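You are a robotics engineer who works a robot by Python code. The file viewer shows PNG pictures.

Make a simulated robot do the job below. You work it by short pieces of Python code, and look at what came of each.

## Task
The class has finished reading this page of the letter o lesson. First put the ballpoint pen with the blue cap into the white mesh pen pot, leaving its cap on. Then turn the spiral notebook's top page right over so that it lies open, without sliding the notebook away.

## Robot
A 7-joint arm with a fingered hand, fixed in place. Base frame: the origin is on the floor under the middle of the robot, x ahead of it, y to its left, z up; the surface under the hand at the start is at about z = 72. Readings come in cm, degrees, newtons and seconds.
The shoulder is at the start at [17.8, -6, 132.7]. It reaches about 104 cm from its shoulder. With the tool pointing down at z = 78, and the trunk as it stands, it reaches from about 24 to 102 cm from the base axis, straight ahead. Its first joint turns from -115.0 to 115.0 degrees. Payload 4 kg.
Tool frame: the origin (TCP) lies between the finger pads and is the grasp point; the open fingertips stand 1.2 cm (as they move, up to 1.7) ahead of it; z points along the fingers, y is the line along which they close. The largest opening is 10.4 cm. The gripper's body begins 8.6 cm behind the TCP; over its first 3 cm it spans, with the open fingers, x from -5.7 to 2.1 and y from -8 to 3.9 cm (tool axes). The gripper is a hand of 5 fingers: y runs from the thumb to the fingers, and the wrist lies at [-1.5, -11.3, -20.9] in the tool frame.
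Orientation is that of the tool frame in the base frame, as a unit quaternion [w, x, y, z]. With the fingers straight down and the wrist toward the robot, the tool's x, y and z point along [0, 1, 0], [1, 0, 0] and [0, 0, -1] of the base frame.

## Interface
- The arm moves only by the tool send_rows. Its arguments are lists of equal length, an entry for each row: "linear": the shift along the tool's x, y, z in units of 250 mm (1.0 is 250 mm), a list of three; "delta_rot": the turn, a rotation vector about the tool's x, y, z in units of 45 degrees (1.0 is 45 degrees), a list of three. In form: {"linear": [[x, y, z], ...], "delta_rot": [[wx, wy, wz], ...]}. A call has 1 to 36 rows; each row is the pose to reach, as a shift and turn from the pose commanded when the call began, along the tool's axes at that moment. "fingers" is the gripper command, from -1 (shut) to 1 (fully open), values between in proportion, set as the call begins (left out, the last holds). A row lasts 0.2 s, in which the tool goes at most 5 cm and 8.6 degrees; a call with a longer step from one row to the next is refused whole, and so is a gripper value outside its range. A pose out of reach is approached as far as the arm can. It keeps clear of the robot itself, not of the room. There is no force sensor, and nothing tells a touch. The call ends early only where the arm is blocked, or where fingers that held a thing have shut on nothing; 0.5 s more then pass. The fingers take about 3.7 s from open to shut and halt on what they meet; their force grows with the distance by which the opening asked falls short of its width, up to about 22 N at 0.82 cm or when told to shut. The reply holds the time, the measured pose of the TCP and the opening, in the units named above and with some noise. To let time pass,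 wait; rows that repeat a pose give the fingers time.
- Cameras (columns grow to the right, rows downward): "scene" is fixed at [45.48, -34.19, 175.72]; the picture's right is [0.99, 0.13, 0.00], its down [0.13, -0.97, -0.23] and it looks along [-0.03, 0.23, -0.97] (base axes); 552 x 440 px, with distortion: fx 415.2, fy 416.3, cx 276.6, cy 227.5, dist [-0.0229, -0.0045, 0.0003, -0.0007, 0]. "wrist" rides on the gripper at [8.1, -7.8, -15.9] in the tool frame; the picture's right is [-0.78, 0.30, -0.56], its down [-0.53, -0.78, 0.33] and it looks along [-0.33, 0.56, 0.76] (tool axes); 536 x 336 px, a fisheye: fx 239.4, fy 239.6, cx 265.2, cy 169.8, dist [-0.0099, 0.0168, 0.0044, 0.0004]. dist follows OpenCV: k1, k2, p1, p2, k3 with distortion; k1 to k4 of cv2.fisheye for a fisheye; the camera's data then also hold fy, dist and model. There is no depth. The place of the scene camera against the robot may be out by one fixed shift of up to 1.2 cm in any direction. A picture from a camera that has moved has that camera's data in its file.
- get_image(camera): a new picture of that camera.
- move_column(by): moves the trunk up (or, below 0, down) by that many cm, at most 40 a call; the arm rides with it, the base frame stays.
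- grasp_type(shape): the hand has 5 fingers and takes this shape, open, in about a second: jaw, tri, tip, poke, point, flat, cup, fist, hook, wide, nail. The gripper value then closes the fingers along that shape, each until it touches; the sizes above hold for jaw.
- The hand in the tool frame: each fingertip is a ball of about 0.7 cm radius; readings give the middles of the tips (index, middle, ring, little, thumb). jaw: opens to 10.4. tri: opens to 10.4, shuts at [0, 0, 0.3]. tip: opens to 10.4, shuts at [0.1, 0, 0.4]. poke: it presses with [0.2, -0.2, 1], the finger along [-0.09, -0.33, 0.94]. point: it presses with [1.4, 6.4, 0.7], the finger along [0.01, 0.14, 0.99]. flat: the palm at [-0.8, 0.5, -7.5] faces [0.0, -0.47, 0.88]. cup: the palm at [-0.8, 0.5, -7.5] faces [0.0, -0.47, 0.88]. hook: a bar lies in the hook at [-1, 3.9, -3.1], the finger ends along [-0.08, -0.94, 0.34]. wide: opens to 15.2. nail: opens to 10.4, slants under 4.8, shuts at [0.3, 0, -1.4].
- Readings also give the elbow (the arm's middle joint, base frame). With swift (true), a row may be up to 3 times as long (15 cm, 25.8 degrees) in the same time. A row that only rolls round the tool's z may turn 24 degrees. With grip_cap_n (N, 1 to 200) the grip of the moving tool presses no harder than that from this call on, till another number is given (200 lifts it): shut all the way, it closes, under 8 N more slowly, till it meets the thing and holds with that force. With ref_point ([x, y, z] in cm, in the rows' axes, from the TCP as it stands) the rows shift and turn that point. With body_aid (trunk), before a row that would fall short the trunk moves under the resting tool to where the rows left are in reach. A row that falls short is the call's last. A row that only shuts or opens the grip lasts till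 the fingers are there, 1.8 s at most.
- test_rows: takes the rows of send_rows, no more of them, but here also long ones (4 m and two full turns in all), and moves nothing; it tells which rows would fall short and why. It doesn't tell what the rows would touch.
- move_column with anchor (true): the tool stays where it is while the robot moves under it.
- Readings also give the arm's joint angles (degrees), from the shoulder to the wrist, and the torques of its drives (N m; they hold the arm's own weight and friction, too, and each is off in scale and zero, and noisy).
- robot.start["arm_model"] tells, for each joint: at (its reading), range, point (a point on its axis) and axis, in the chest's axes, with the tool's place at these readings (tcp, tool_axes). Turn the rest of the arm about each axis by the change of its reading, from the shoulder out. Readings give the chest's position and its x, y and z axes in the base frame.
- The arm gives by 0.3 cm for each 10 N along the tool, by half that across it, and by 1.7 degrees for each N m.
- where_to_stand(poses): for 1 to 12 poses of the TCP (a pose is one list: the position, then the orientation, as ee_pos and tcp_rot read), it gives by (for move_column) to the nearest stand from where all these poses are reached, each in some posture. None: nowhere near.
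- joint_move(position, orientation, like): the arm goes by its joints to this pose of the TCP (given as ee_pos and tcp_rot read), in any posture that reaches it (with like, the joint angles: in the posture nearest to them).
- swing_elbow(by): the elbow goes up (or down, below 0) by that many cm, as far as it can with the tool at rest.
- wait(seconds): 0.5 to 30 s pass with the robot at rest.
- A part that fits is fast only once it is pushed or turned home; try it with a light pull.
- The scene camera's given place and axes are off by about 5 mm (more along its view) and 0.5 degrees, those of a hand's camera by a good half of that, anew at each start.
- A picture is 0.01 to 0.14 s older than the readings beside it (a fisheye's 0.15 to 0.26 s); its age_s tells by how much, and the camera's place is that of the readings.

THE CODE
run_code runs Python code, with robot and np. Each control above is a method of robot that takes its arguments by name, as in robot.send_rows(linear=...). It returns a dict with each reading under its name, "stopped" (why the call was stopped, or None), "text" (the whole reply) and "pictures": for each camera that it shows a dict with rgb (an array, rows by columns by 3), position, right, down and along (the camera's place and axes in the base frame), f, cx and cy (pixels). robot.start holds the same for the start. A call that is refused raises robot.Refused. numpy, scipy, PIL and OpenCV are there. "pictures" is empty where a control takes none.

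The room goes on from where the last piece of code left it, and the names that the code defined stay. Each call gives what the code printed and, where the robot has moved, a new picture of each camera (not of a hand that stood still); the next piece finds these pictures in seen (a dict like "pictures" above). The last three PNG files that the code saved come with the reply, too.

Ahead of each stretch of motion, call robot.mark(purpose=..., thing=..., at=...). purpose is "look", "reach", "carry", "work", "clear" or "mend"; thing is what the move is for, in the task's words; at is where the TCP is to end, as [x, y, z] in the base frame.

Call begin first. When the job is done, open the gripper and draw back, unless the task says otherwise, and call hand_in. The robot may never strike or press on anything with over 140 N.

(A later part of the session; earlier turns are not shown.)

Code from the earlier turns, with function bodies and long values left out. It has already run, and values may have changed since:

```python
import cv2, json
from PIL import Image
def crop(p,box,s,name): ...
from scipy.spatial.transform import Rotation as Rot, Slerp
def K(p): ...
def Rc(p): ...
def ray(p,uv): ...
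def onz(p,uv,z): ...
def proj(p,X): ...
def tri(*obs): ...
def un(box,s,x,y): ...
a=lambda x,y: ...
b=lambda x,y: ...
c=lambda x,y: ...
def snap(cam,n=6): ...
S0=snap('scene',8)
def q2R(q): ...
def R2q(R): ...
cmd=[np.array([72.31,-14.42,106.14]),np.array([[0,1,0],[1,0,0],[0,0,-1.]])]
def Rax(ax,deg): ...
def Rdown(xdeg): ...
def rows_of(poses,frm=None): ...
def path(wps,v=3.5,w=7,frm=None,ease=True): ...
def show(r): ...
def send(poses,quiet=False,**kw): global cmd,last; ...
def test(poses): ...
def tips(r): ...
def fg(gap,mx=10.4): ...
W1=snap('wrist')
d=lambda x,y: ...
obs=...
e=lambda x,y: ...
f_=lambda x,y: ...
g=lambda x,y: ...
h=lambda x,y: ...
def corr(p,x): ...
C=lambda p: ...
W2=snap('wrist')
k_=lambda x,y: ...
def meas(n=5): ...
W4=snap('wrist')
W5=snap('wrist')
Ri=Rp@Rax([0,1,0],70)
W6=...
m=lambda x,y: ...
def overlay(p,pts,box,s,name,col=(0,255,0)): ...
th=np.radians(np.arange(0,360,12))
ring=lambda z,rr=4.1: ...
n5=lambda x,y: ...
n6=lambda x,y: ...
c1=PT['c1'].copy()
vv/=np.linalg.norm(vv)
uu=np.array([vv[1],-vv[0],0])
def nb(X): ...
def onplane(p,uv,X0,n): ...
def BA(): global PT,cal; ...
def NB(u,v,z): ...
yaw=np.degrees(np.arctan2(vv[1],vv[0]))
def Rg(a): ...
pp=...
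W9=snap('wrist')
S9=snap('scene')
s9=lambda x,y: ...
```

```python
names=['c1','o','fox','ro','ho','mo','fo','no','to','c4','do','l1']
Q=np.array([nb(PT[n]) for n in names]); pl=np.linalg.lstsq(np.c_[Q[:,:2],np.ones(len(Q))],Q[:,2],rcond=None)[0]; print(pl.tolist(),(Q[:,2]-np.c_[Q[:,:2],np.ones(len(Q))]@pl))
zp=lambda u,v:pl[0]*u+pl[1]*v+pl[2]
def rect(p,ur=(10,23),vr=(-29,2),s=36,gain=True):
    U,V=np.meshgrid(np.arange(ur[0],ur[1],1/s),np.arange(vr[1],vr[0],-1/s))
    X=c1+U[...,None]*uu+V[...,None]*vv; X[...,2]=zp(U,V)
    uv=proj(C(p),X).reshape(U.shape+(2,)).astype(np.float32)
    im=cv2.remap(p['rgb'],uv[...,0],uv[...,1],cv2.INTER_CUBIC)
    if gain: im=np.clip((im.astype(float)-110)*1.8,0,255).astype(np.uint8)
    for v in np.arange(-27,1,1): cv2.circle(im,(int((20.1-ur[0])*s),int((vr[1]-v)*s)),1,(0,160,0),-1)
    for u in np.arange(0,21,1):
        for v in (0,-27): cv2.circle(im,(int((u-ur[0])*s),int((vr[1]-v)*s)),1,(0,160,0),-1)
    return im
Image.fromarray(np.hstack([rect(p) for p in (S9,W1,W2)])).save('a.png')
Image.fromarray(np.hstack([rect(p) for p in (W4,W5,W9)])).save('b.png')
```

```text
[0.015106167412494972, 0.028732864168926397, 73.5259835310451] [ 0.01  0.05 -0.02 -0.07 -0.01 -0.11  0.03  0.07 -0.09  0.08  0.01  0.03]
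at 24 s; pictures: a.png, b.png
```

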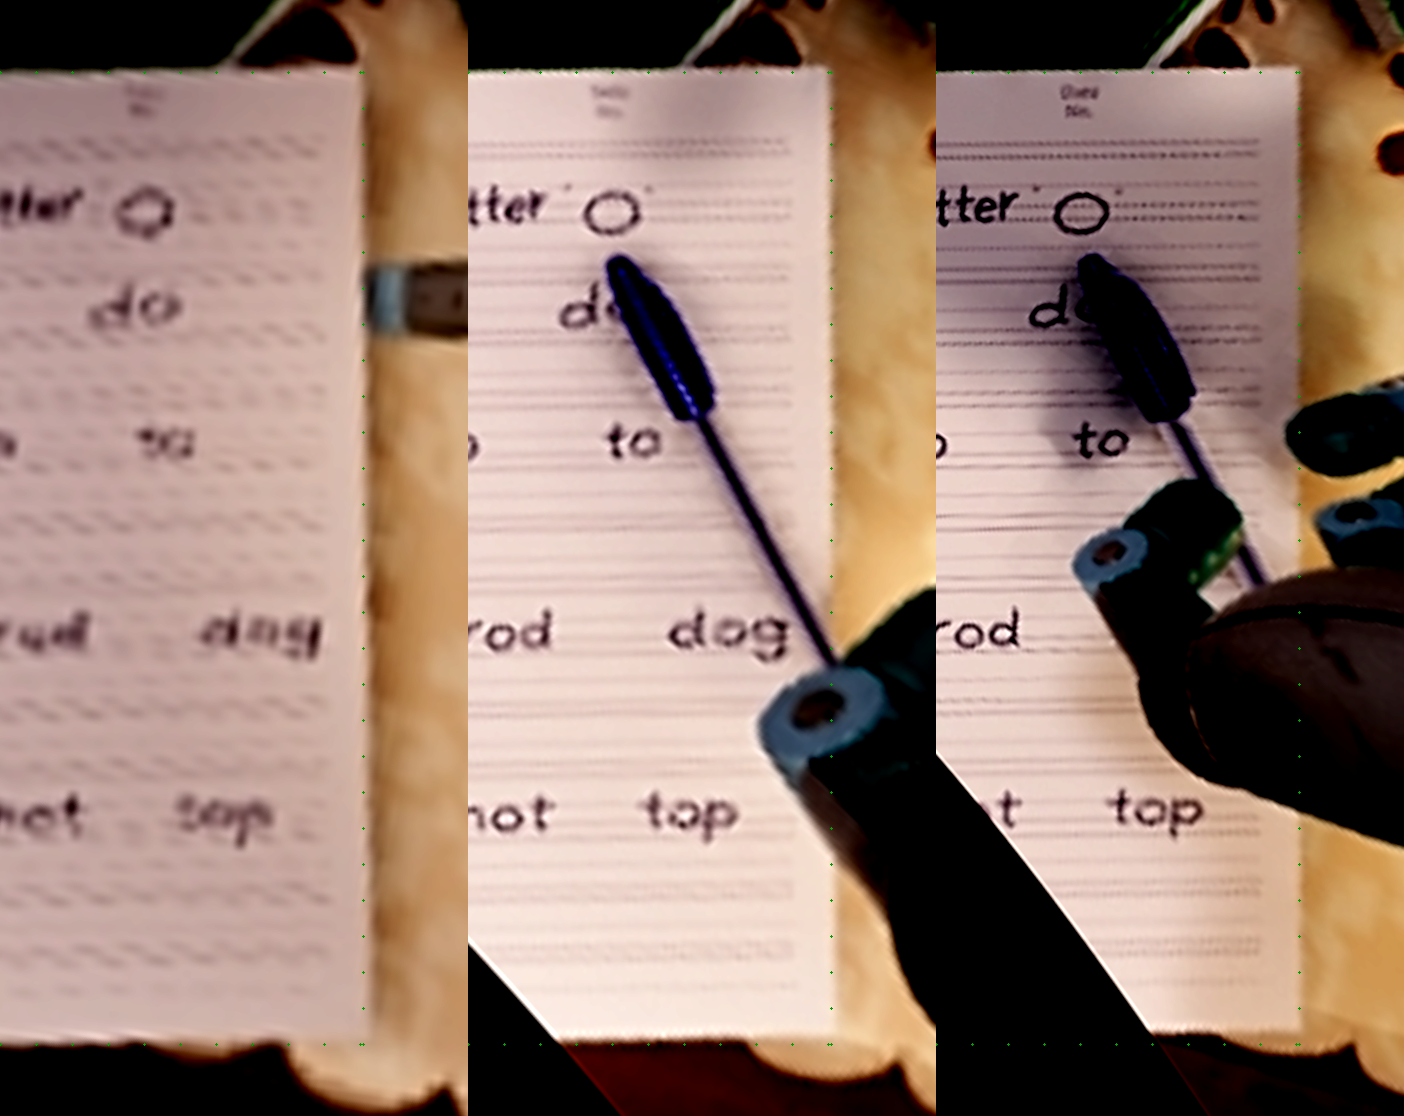

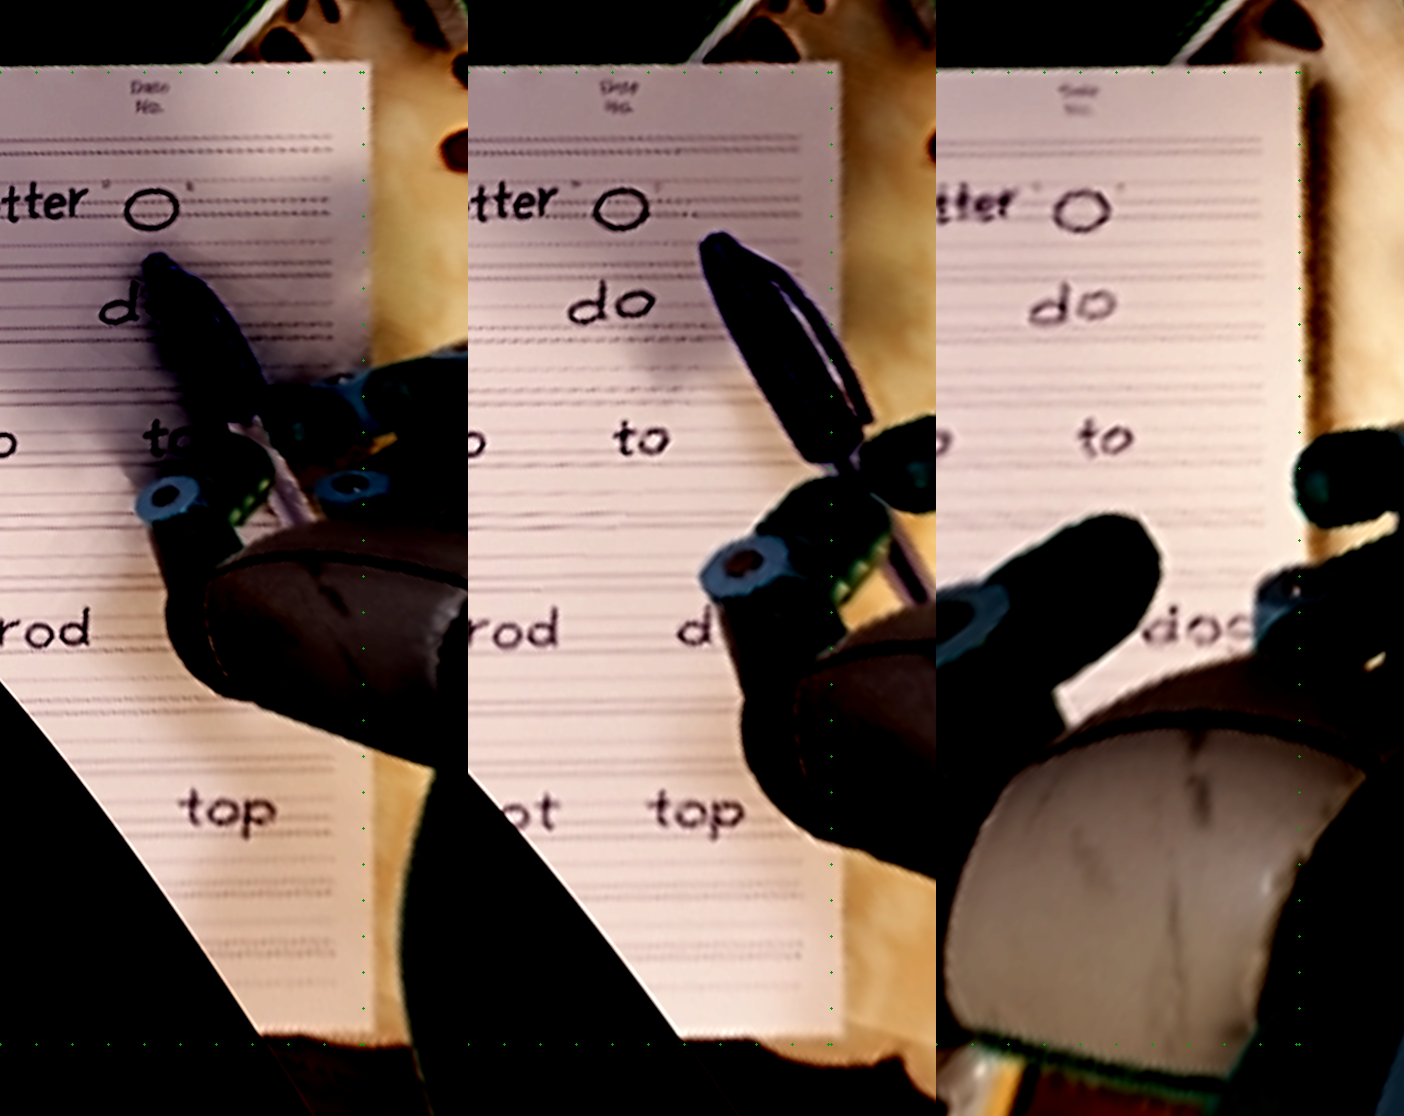

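```python
bias=np.array([-.07,.17,.22])
def at_tip(u,v,z,th,tip): 
    R=Rg(th); return (NB(u,v,z)-R@np.array(tip)-bias,R)
tg=[.1,4.8,.3]
robot.mark(purpose='reach',thing="spiral notebook's top page",at=at_tip(21,-4,73.6,12,tg)[0].tolist())
r=send(path([at_tip(21.7,-4,76.2,12,tg)],v=1.5,w=4),fingers=fg(8.2))
print([nb(t) for t in tips(r)])
W10=snap('wrist');crop(W10,(130,60,370,320),4,'a.png')
```

```text
stopped None
  time 26.2
  ee_pos [63.72, -39.72, 77.54]
  tcp_rot [-0.104, 0.984, 0.147, -0.016]
  finger_gap 8.37
  fingertips [[0.03, 4.78, 0.41], [-0.85, -0.33, -4.76], [-2.55, -0.71, -5.54], [-3.68, -0.96, -6.23], [0.04, -4.98, 0.32]]
  joint angles [42.5, 79.4, 11.5, 94.8, -123.4, 28.7, 152.5]
  joint torques [-1.11, -27.7, 1.12, -2.32, -0.29, 0.87, 0.02]
  elbow [49.48, -34.05, 136.69]
  err [-0.12  0.12  0.27] [ 0.06  0.07 -0.04]
[array([21.69, -4.14, 76.14]), array([17.78, -5.01, 82.26]), array([17.57, -6.71, 83.11]), array([17.46, -7.84, 83.84]), array([12.17, -4.12, 78.27])]
at 26 s; pictures: scene, wrist, a.png
```

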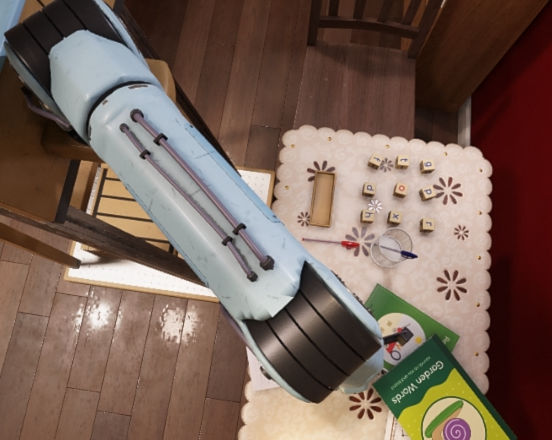

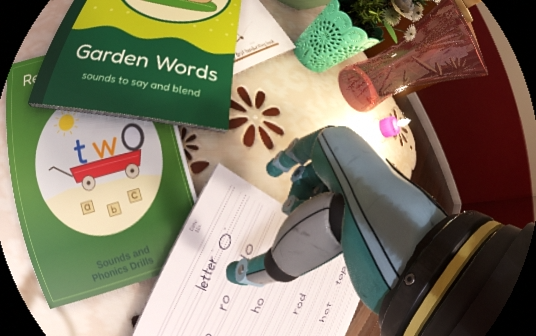

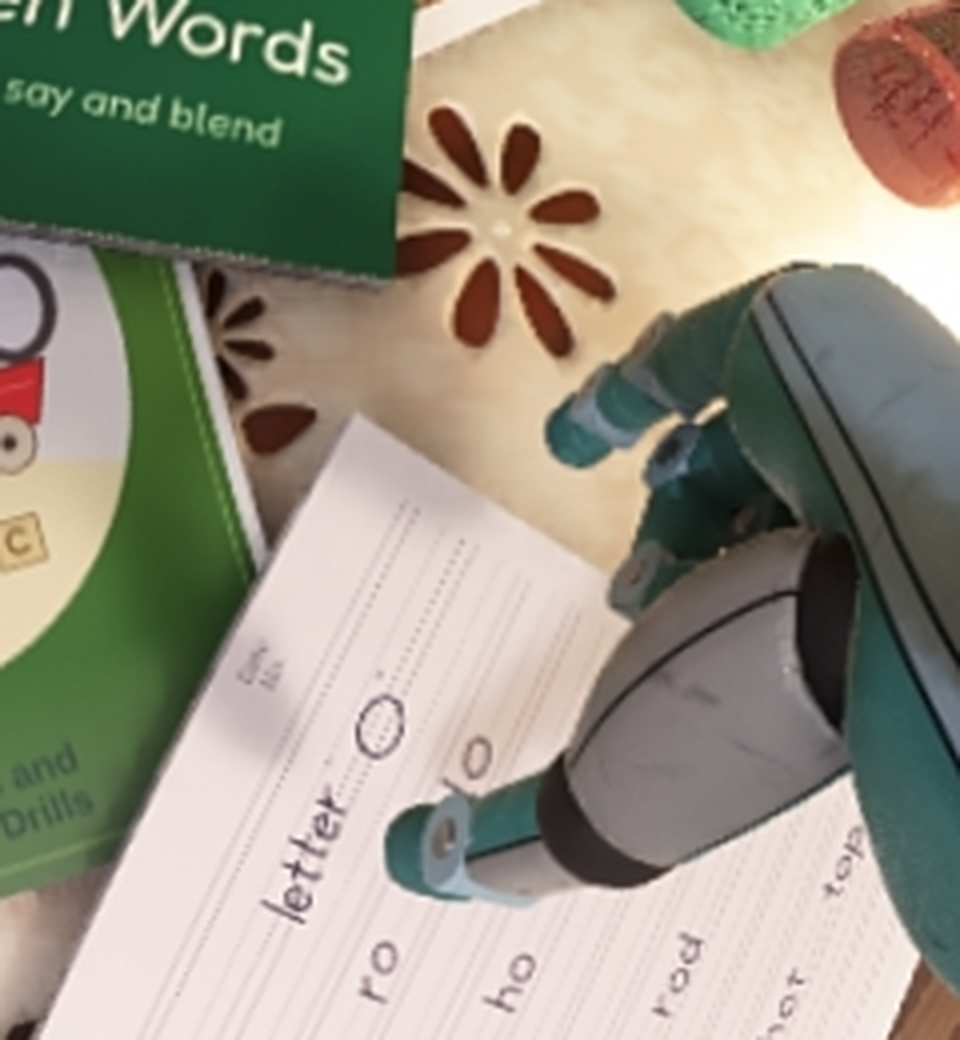

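```python
t10=lambda x,y:un((130,60),4,x,y)
for xy in [(357,411),(480,495),(605,575)]: print(nb(onz(C(W10),t10(*xy),73.75)))
def ball(p,X,rad=.7):
    dd=X-C(p)['position'];dd/=np.linalg.norm(dd);a1=np.cross(dd,[0,0,1]);a1/=np.linalg.norm(a1);a2=np.cross(dd,a1)
    return X+rad*(np.outer(np.cos(th),a1)+np.outer(np.sin(th),a2))
T=tips(r)
overlay(W10,np.r_[ball(W10,T[0]),ball(W10,T[4]),[NB(20.1,v,zp(20.1,v)) for v in range(0,-9,-1)]],(200,140,310,290),7,'a.png')
wp=[at_tip(20.8,-4,73.7,12,tg),(NB(16,-4,81),Rg(40)),(NB(11,-4,87),Rg(35)),(NB(0,-4,91),Rg(5)),(NB(-10,-4,88),Rg(-25)),(NB(-15,-4,83),Rg(-40))]
pp=path(wp,v=3,w=7);print(len(pp));test(pp)
```

```text
[20.13  0.07 73.75]
[20.06 -3.57 73.75]
[20.07 -7.59 73.75]
20
every row is in reach
fingertips at the last pose, as now bent (base frame): [[55.6, -12.6, 86.0], [52.6, -5.9, 86.6], [50.8, -5.7, 87.0], [49.5, -5.5, 87.4], [53.4, -5.4, 79.8]]
at 26 s; pictures: scene, wrist, a.png
```

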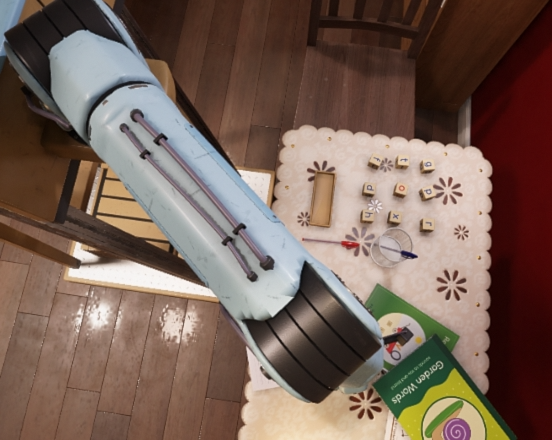

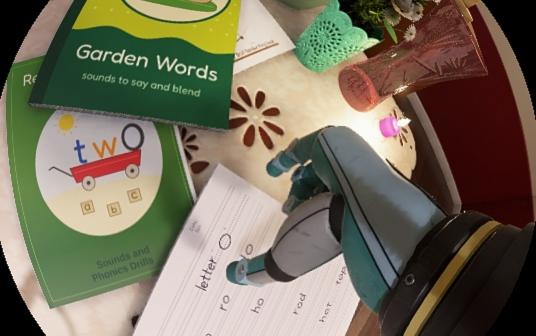

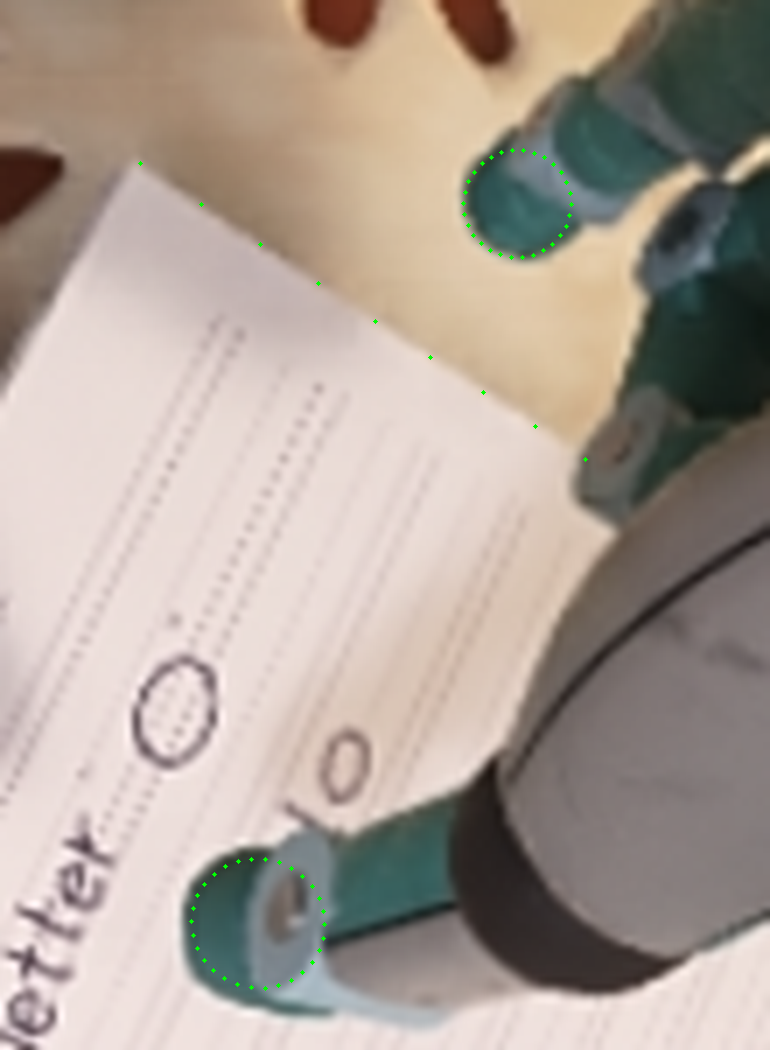

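```python
tg=np.array([.03,4.78,.41]); bias=np.array([-.1,.12,.27])
pts=[(21.5,75.3),(21.25,74.3),(21.02,73.65),(20.85,73.5),(20.72,73.52),(20.64,73.65),(20.57,73.85),(20.5,74.1),(20.42,74.45),(20.32,74.85),(20.2,75.3),(20.08,75.7)]
pp=[at_tip(u,-4.1,z,12,tg) for u,z in pts]
robot.mark(purpose='work',thing="spiral notebook's top page",at=pp[-1][0].tolist())
r=send(pp)
print([nb(t) for t in tips(r)])
W11=snap('wrist');T=tips(r)
outline=np.array([NB(20.1,v,zp(20.1,v)) for v in range(0,-27,-1)]+[NB(u,0.07,zp(u,0)) for u in range(0,20)])
overlay(W11,outline,(130,110,370,336),5,'a.png')
```

```text
stopped None
  time 29.1
  ee_pos [63.37, -38.26, 77.08]
  tcp_rot [-0.104, 0.984, 0.147, -0.016]
  finger_gap 8.13
  fingertips [[0.03, 4.78, 0.41], [-0.85, -0.33, -4.76], [-2.55, -0.71, -5.54], [-3.68, -0.96, -6.23], [0.04, -4.98, 0.32]]
  joint angles [45.0, 80.2, 15.7, 96.7, -124.9, 33.3, 151.7]
  joint torques [-0.47, -27.27, 1.95, -1.91, -0.12, 0.62, -0.06]
  elbow [48.66, -35.24, 135.94]
  err [-0.01  0.03  0.26] [ 0.06  0.07 -0.04]
[array([20.19, -4.05, 75.68]), array([16.28, -4.92, 81.8 ]), array([16.07, -6.62, 82.65]), array([15.97, -7.75, 83.38]), array([10.67, -4.03, 77.81])]
at 29 s; pictures: scene, wrist, a.png
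```

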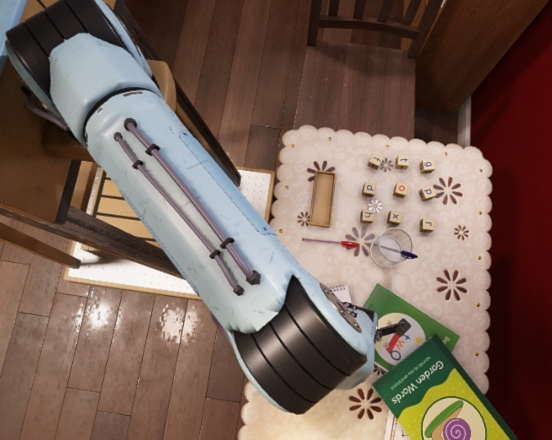

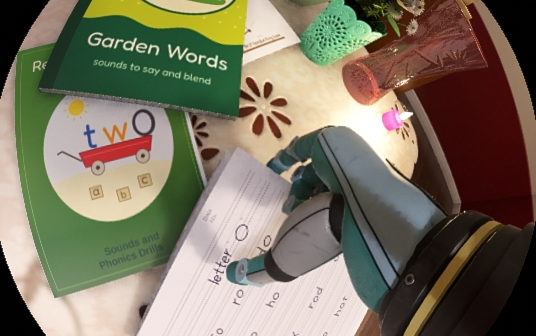

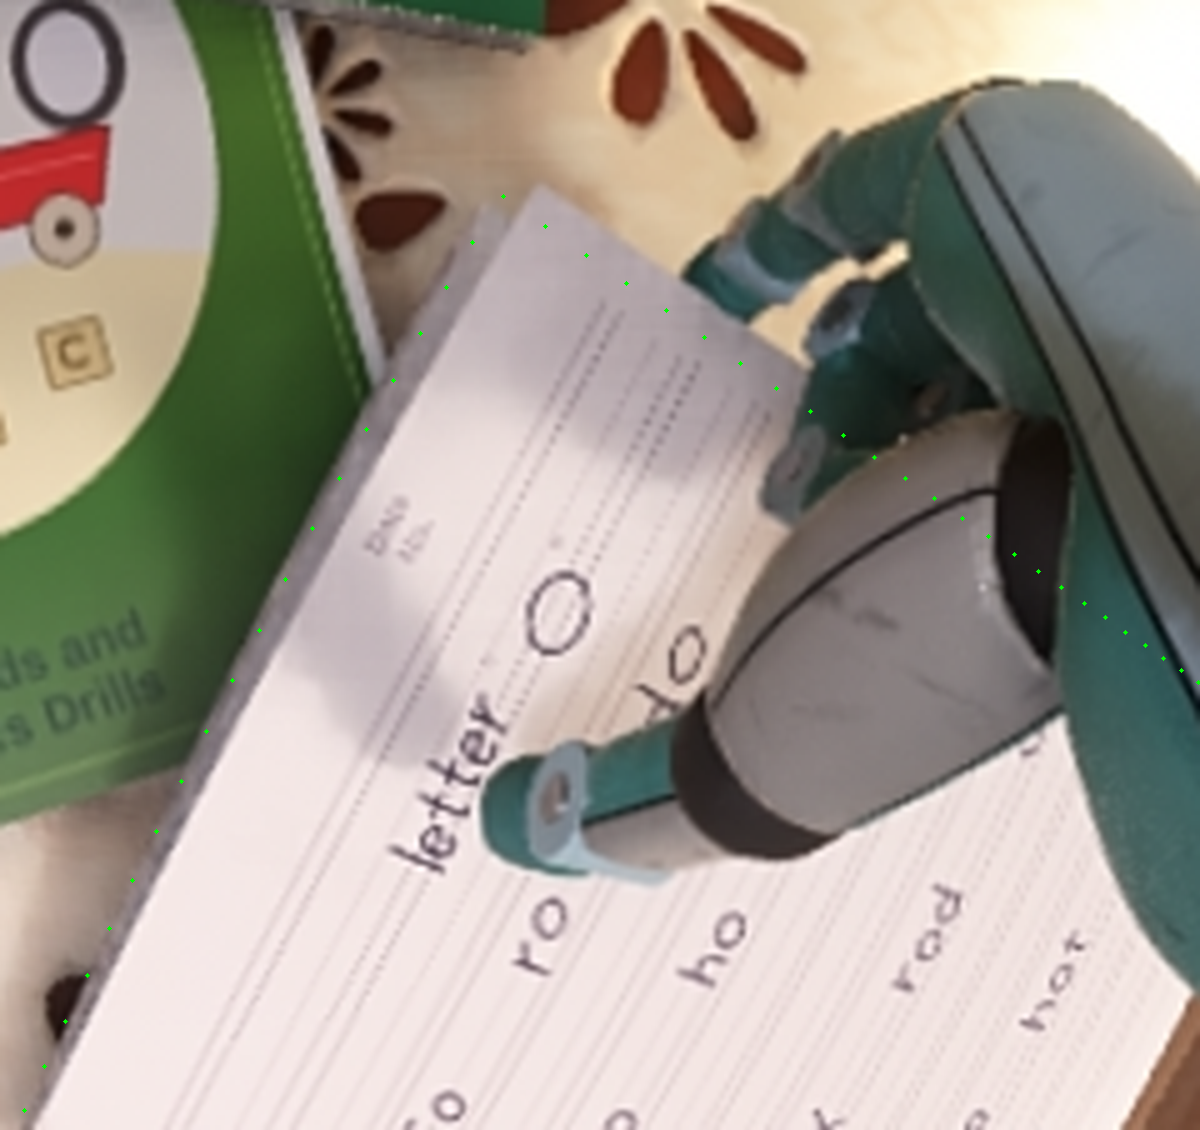

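```python
t11=lambda x,y:un((130,110),5,x,y)
for n,xy in dict(c2=(541,182),l1=(607,298),no=(415,543),o=(558,612),do=(686,651),ro=(550,917),ho=(728,929),rod=(927,940)).items():
    print(n,nb(PT[n]),nb(onplane(W11,t11(*xy),PT[n],vv)))
for xy in [(541,182),(470,300),(400,420),(330,545),(260,670),(190,810),(120,950),(40,1120)]: print('edge',nb(onplane(W11,t11(*xy),NB(0,.1,73),vv)))
print('stack corner',nb(onz(C(W11),t11(481,201),72.85)),nb(onz(C(W11),t11(500,210),73.8)))
S11=snap('scene');crop(S11,(225,260,425,420),5,'b.png');crop(W11,(190,130,300,240),10,'a.png')
```

```text
c2 [20.09  0.13 73.91] [19.44  0.13 76.74]
l1 [18.98 -1.9  73.79] [18.5  -1.9  76.47]
no [13.92 -1.09 73.78] [13.43 -1.09 75.91]
o [14.06 -3.89 73.68] [13.61 -3.89 75.69]
do [14.5  -6.44 73.57] [14.06 -6.44 75.68]
ro [ 9.04 -6.59 73.4 ] [ 8.65 -6.59 75.03]
ho [ 10.01 -10.34  73.37] [  9.61 -10.34  74.88]
rod [ 10.95 -15.49  73.46] [ 10.78 -15.49  74.86]
edge [19.5   0.1  76.61]
edge [17.21  0.1  76.32]
edge [14.99  0.1  76.06]
edge [12.74  0.1  75.85]
edge [10.47  0.1  75.51]
edge [ 7.95  0.1  75.54]
edge [ 5.28  0.1  75.39]
edge [ 1.83  0.1  75.34]
stack corner [20.17  0.14 72.85] [19.84 -0.09 73.8 ]
at 29 s; pictures: b.png, a.png
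```

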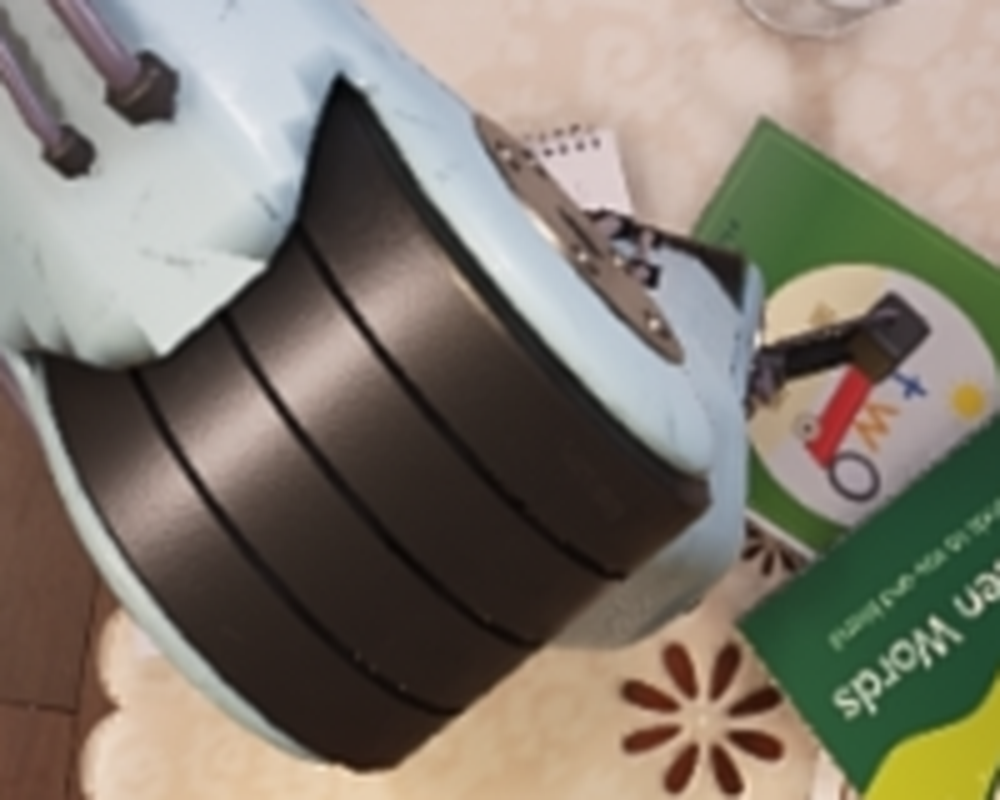

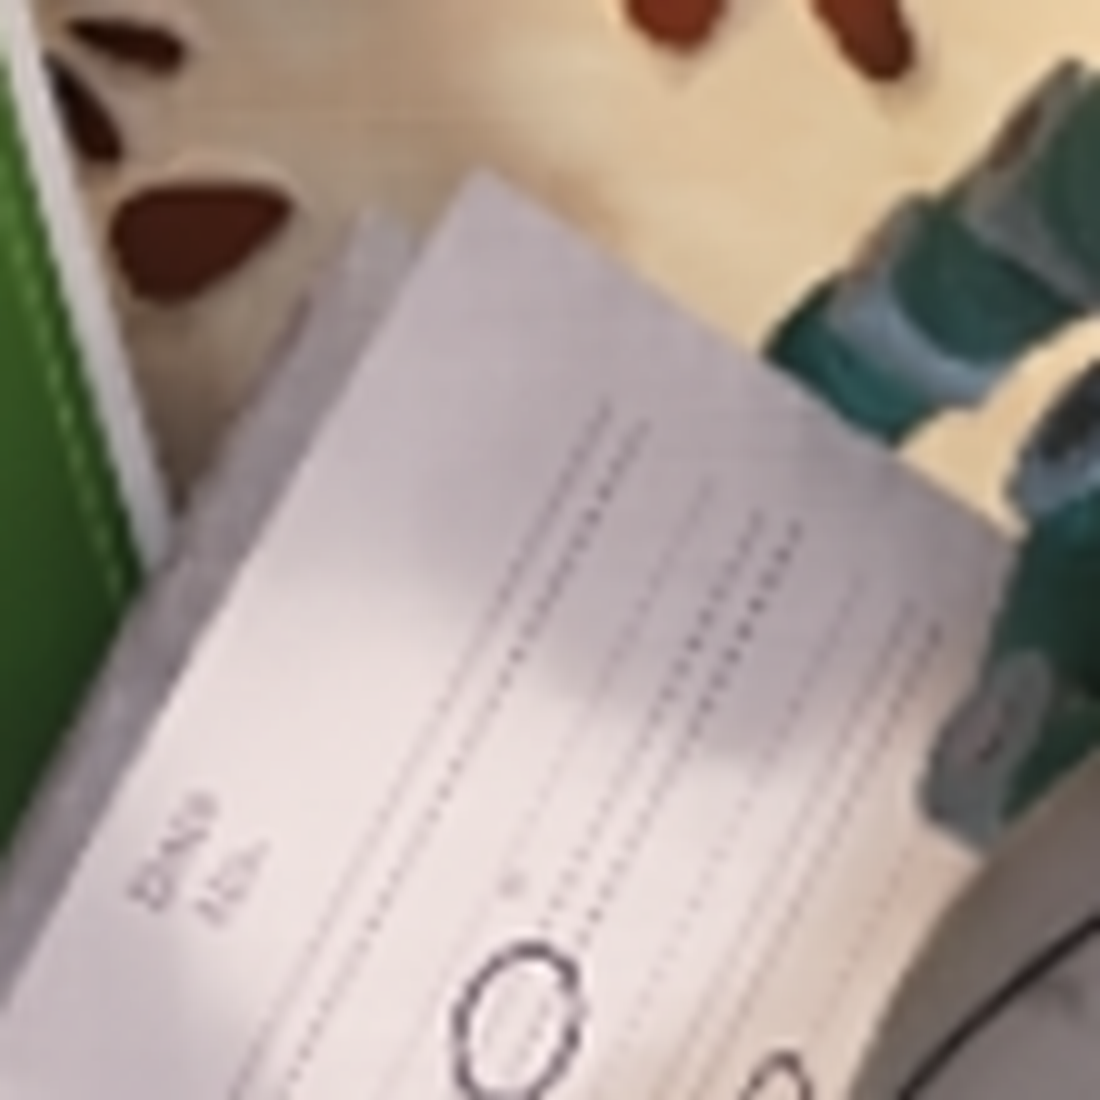

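```python
H=np.array([-.4,73.25]); B0=np.array([20.08,75.7]); E0=B0+[-.73,0]; R0=np.linalg.norm(E0-H); ph0=np.degrees(np.arctan2(*(E0-H)[::-1]))
cs=lambda a:np.array([np.cos(np.radians(a)),np.sin(np.radians(a))])
pp=[]
ss=np.cumsum([.3,.55,.75,.9]+[1]*9+[.8,.5]);ss/=ss[-1]
for s in ss:
    ph=ph0+28*s; t_=12+33*s; al=t_-12
    E=H+(R0-.7*s**.85)*cs(ph); B=E+.73*cs(-al)
    pp.append(at_tip(B[0],-4.1,B[1],t_,tg))
print(R0,ph0,B)
robot.mark(purpose='work',thing="spiral notebook's top page",at=pp[-1][0].tolist())
r=send(pp)
print([nb(t) for t in tips(r)])
W12=snap('wrist');S12=snap('scene')
overlay(W12,outline,(130,110,370,336),5,'a.png');overlay(S12,outline,(225,260,425,420),5,'b.png')
```

```text
19.90138186156931 7.071452220368393 [15.93 83.89]
  stopped None
  time 32.6
  ee_pos [62.54, -35.57, 87.57]
  tcp_rot [-0.377, 0.915, 0.135, -0.058]
  finger_gap 8.47
  fingertips [[0.06, 4.9, 0.39], [-0.85, -0.33, -4.76], [-2.55, -0.71, -5.54], [-3.68, -0.96, -6.23], [0.04, -4.98, 0.32]]
  joint angles [63.4, 76.2, 35.4, 90.6, -55.4, 39.3, 72.5]
  joint torques [-0.04, -27.28, 5.66, -3.33, 0.05, 0.38, -0.08]
  elbow [38.49, -42.6, 139.66]
  err [-0.06  0.18  0.28] [-0.24  0.19 -0.15]
[array([15.99, -4.04, 83.84]), array([15.91, -4.92, 91.18]), array([16.18, -6.62, 92.01]), array([16.49, -7.74, 92.68]), array([ 9.03, -4.01, 90.85])]
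at 33 s; pictures: scene, wrist, a.png, b.png
```

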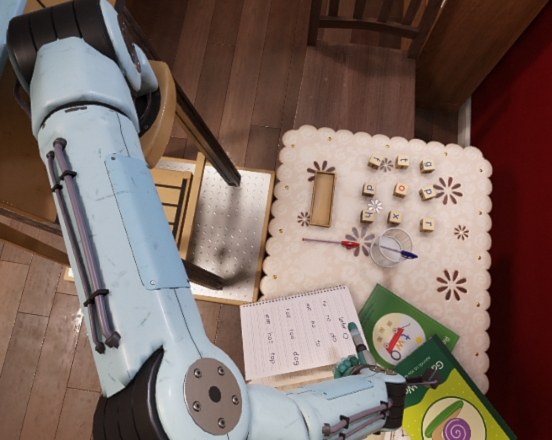

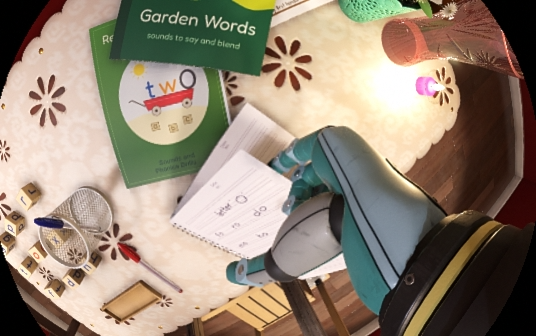

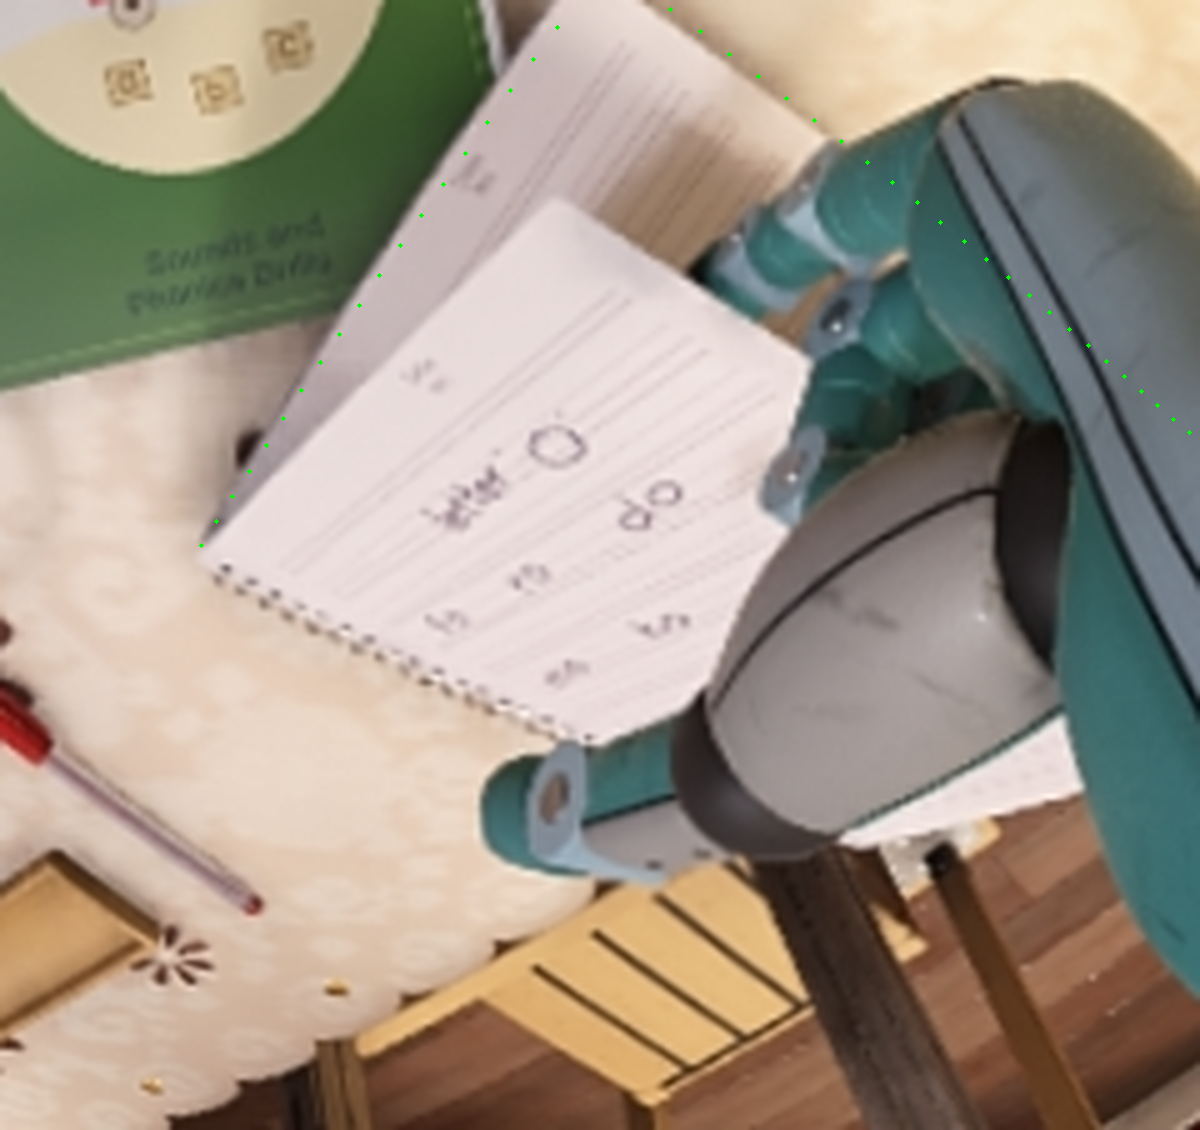

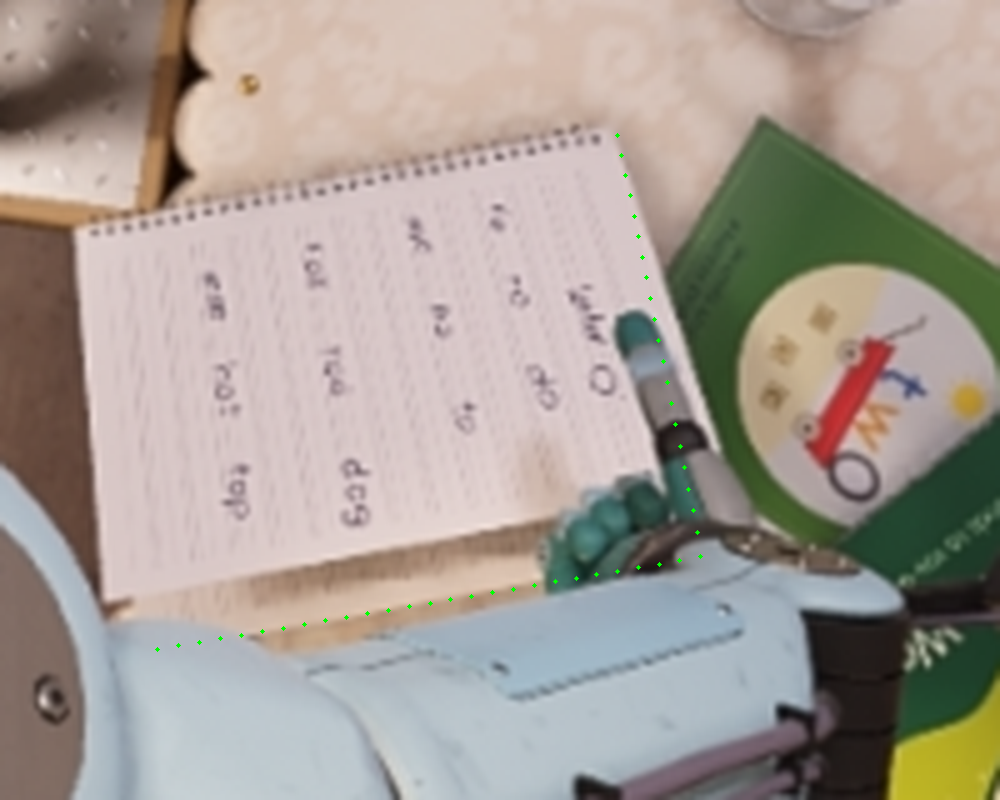

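```python
s12=lambda x,y:un((225,260),5,x,y)
for n,xy,sy in [('o',(557,446),(602,382)),('do',(666,493),(546,400)),('ro',(540,572),(519,300)),('fo',(455,619),(498,225)),('ho',(678,620),(443,332)),('mo',(578,666),(421,246)),('hole1',(224,573),(598,141))]:
    X,er=tri((C(W12),t11(*xy)),(C(S12),s12(*sy)));print(n,nb(PT[n]),nb(X),er)
for vv_ in (.1,.3,.5): print('c2',nb(onplane(W12,t11(554,196),NB(0,vv_,73),vv)))
print('edge at finger',nb(onplane(W12,t11(727,305),tips(r)[0],vv)))
for z in (84,84.5,85): print(z,nb(onz(C(S12),s12(555,516),z)),nb(onz(C(S12),s12(104,603),z-.65)),nb(onz(C(W12),t11(727,305),z)))
print('stack c2',nb(onz(C(W12),(247.5,102),73.8)),'c1',nb(onz(C(W12),t11(197,551),73.55)))
```

```text
o [14.06 -3.89 73.68] [11.1  -4.2  81.07] [0.04, 0.04]
do [14.5  -6.44 73.57] [11.47 -6.85 81.13] [0.02, 0.02]
ro [ 9.04 -6.59 73.4 ] [ 7.02 -6.85 78.28] [0.02, 0.02]
fo [ 4.66 -6.72 73.44] [ 3.37 -6.81 75.81] [0.1, 0.1]
ho [ 10.01 -10.34  73.37] [  7.85 -10.62  78.6 ] [0.04, 0.04]
mo [  5.16 -10.5   73.19] [  3.8  -10.68  75.78] [0.03, 0.03]
hole1 [ 0.55 -1.03 73.72] [ 0.13 -0.95 74.3 ] [0.15, 0.15]
c2 [16.16  0.1  85.88]
c2 [16.3   0.3  86.81]
c2 [16.43  0.5  87.74]
edge at finger [16.06 -4.04 84.13]
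84 [16.1  -7.77 84.  ] [ 16.55 -27.35  83.35] [16.05 -4.09 84.  ]
84.5 [16.05 -7.83 84.5 ] [ 16.5  -27.31  83.85] [16.11 -3.89 84.5 ]
85 [16.  -7.9 85. ] [ 16.44 -27.27  84.35] [16.18 -3.69 85.  ]
stack c2 [19.82  0.4  73.8 ] c1 [-0.24  0.08 73.55]
at 33 s; pictures: none, as the robot has not moved
```

```python
H=np.array([-.35,73.0]); mid=np.array([.05,-.05,.36]); thb=np.array([.04,-4.98,.32]); bias=np.array([-.07,.17,.27])
def arc(psi,rho,t_=None):
    M=H+rho*cs(psi); return at_tip(M[0],-4.1,M[1],90-psi if t_ is None else t_,mid)
pA=[arc(49.5,19.0,43),arc(52,18.7,39.7),arc(56,18.45,35),arc(61,18.3,29.4)]+[arc(a_,18.25) for a_ in (67,73,79,85,91,97,103,109,114,118,120)]
def th_at(a_,rad,t_): M=H+rad*cs(a_); return at_tip(M[0],-4.1,M[1],t_,thb)
pB=[th_at(138,18.9,-33),th_at(143,18.9,-37),th_at(149,19,-41),th_at(155,19.1,-44),th_at(161,19.3,-45),th_at(165,19.6,-45),th_at(167,20.5,-45),th_at(168,22,-45)]
test(pA+pB)
t=robot.test_rows(**rows_of(pA))
if 'every row is in reach' in t['text']:
    robot.mark(purpose='work',thing="spiral notebook's top page",at=pB[-1][0].tolist())
    r=send(pA)
    print([nb(t) for t in tips(r)])
    W13=snap('wrist');S13=snap('scene')
    overlay(W13,outline,(100,80,400,336),4,'a.png');overlay(S13,outline,(200,180,440,420),4,'b.png')
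```

```text
every row is in reach
fingertips at the last pose, as now bent (base frame): [[54.4, -9.2, 84.5], [51.4, -2.4, 84.4], [49.6, -2.2, 84.7], [48.3, -1.9, 85.0], [52.4, -2.5, 77.6]]
  stopped None
  time 37.6
  ee_pos [55.81, -14.31, 89.13]
  tcp_rot [0.256, 0.955, 0.143, 0.039]
  finger_gap 8.47
  fingertips [[0.06, 4.9, 0.39], [-0.85, -0.33, -4.76], [-2.55, -0.71, -5.54], [-3.68, -0.96, -6.23], [0.04, -4.98, 0.32]]
  joint angles [-76.4, 104.5, -46.6, 123.7, 33.6, 10.1, 100.3]
  joint torques [0.01, -17.84, -8.97, 4.75, -0.19, 0.48, -0.02]
  elbow [29.83, 32.51, 119.57]
  err [-0.17  0.03  0.26] [-0.   -0.08  0.01]
[array([-5.07, -4.22, 91.24]), array([-12.18,  -5.14,  93.09]), array([-12.9 ,  -6.84,  93.57]), array([-13.46,  -7.97,  94.04]), array([-13.66,  -4.24,  86.36])]
at 38 s; pictures: scene, wrist, a.png, b.png
```

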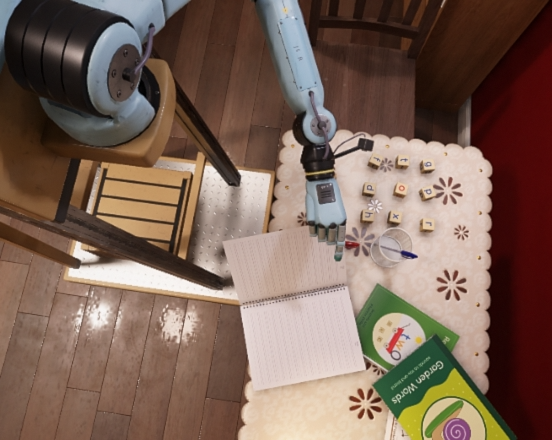

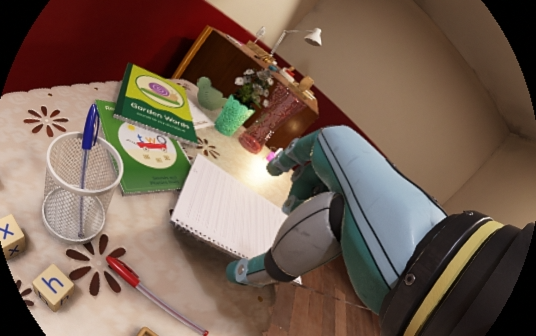

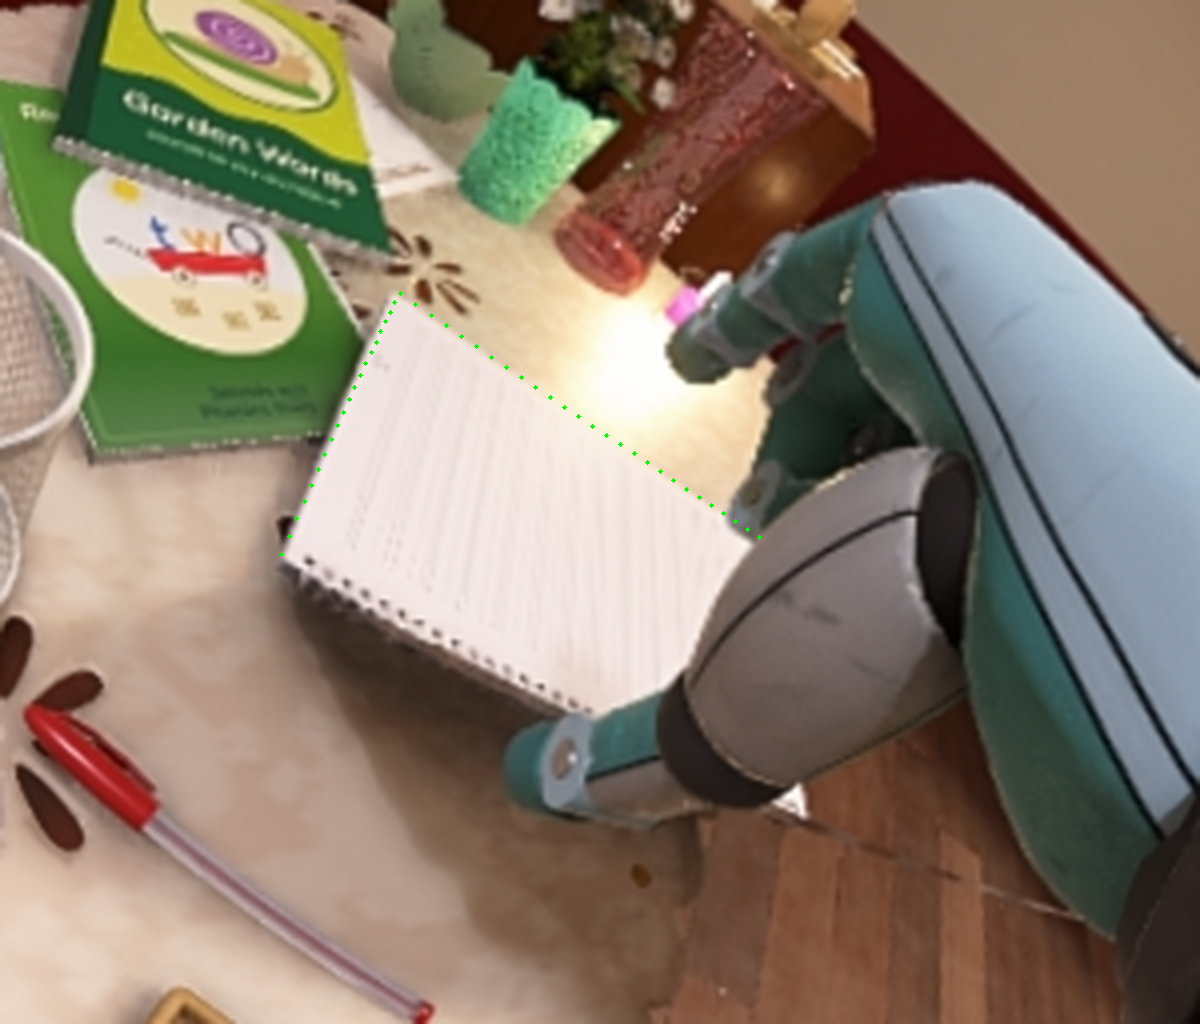

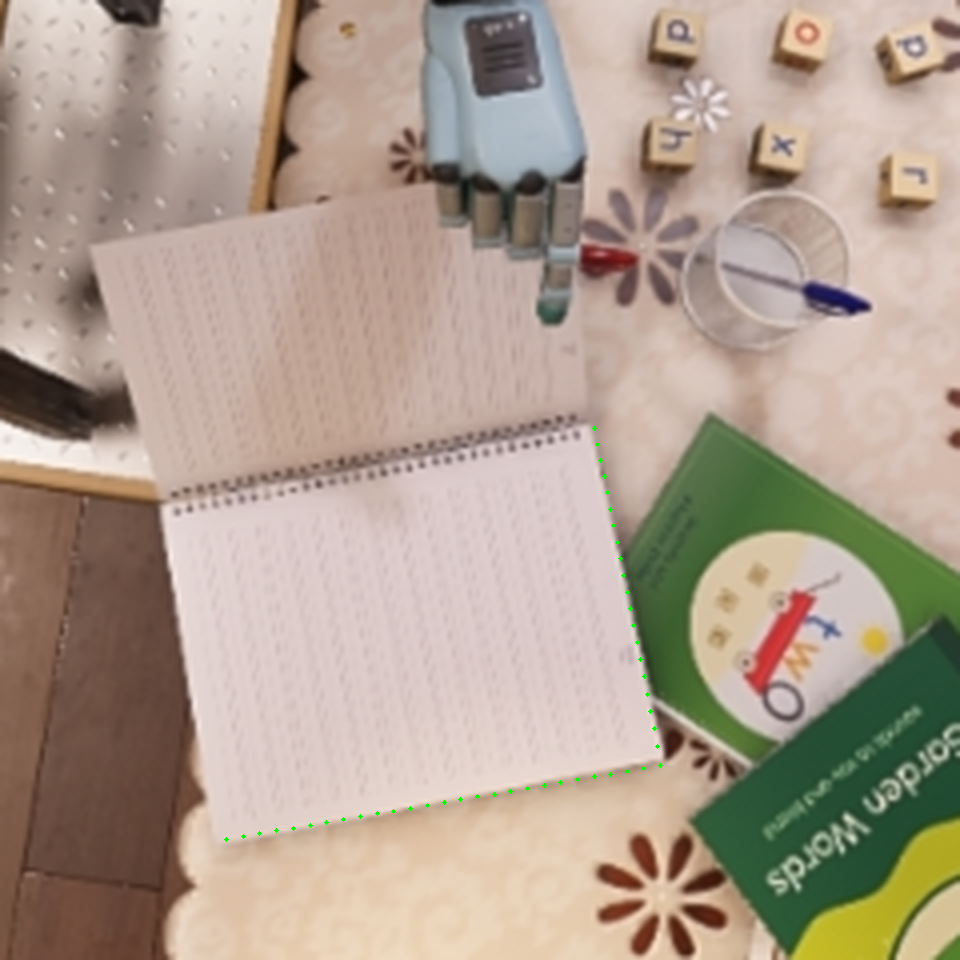

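```python
X,er=tri((C(S0),b(243,464)),(C(W9),d(322,906)),(C(W13),un((100,80),4,182,990)));print('tray corner',nb(X),er)
print('chair leg',onz(C(S0),(312,45),0))
pB=[th_at(138,18.9,-32),th_at(143,18.9,-35),th_at(149,19,-38),th_at(155,19.1,-41),th_at(161,19.2,-43),th_at(165,19.4,-44),th_at(168,19.8,-44),th_at(169.5,20.6,-44),th_at(170,21.6,-44),th_at(170,22.5,-44)]
t=robot.test_rows(**rows_of(pB));print(t['text'])
if 'every row is in reach' in t['text'] and X[2]<75.2:
    r=send(pB)
    print([nb(t) for t in tips(r)])
    W14=snap('wrist');S14=snap('scene')
    crop(W14,(0,0,536,336),3,'a.png');overlay(S14,outline,(200,180,440,420),4,'b.png')
```

```text
tray corner [-15.89  -1.32  72.67] [0.21, 0.17, 0.23]
chair leg [ 46.09 100.85   0.  ]
every row is in reach
fingertips at the last pose, as now bent (base frame): [[54.3, -8.7, 83.7], [51.2, -1.9, 83.7], [49.5, -1.7, 84.0], [48.2, -1.4, 84.4], [52.2, -1.9, 76.9]]
  stopped None
  time 40.6
  ee_pos [53.13, -5.2, 80.38]
  tcp_rot [0.37, 0.917, 0.136, 0.054]
  finger_gap 8.47
  fingertips [[0.06, 4.9, 0.39], [-0.85, -0.33, -4.76], [-2.55, -0.71, -5.54], [-3.68, -0.96, -6.23], [0.04, -4.98, 0.32]]
  joint angles [-90.3, 115.1, -41.0, 101.4, 12.2, 42.3, 135.1]
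  joint torques [-0.88, -18.13, -8.5, 4.95, -0.68, 1.35, -0.07]
  elbow [20.49, 30.97, 111.9]
  err [-0.06  0.02  0.05] [ 0.04  0.11 -0.21]
[array([-15.21,  -4.12,  83.5 ]), array([-22.55,  -5.01,  83.58]), array([-23.37,  -6.7 ,  83.88]), array([-24.03,  -7.83,  84.21]), array([-22.37,  -4.13,  76.69])]
at 41 s; pictures: scene, wrist, a.png, b.png
```

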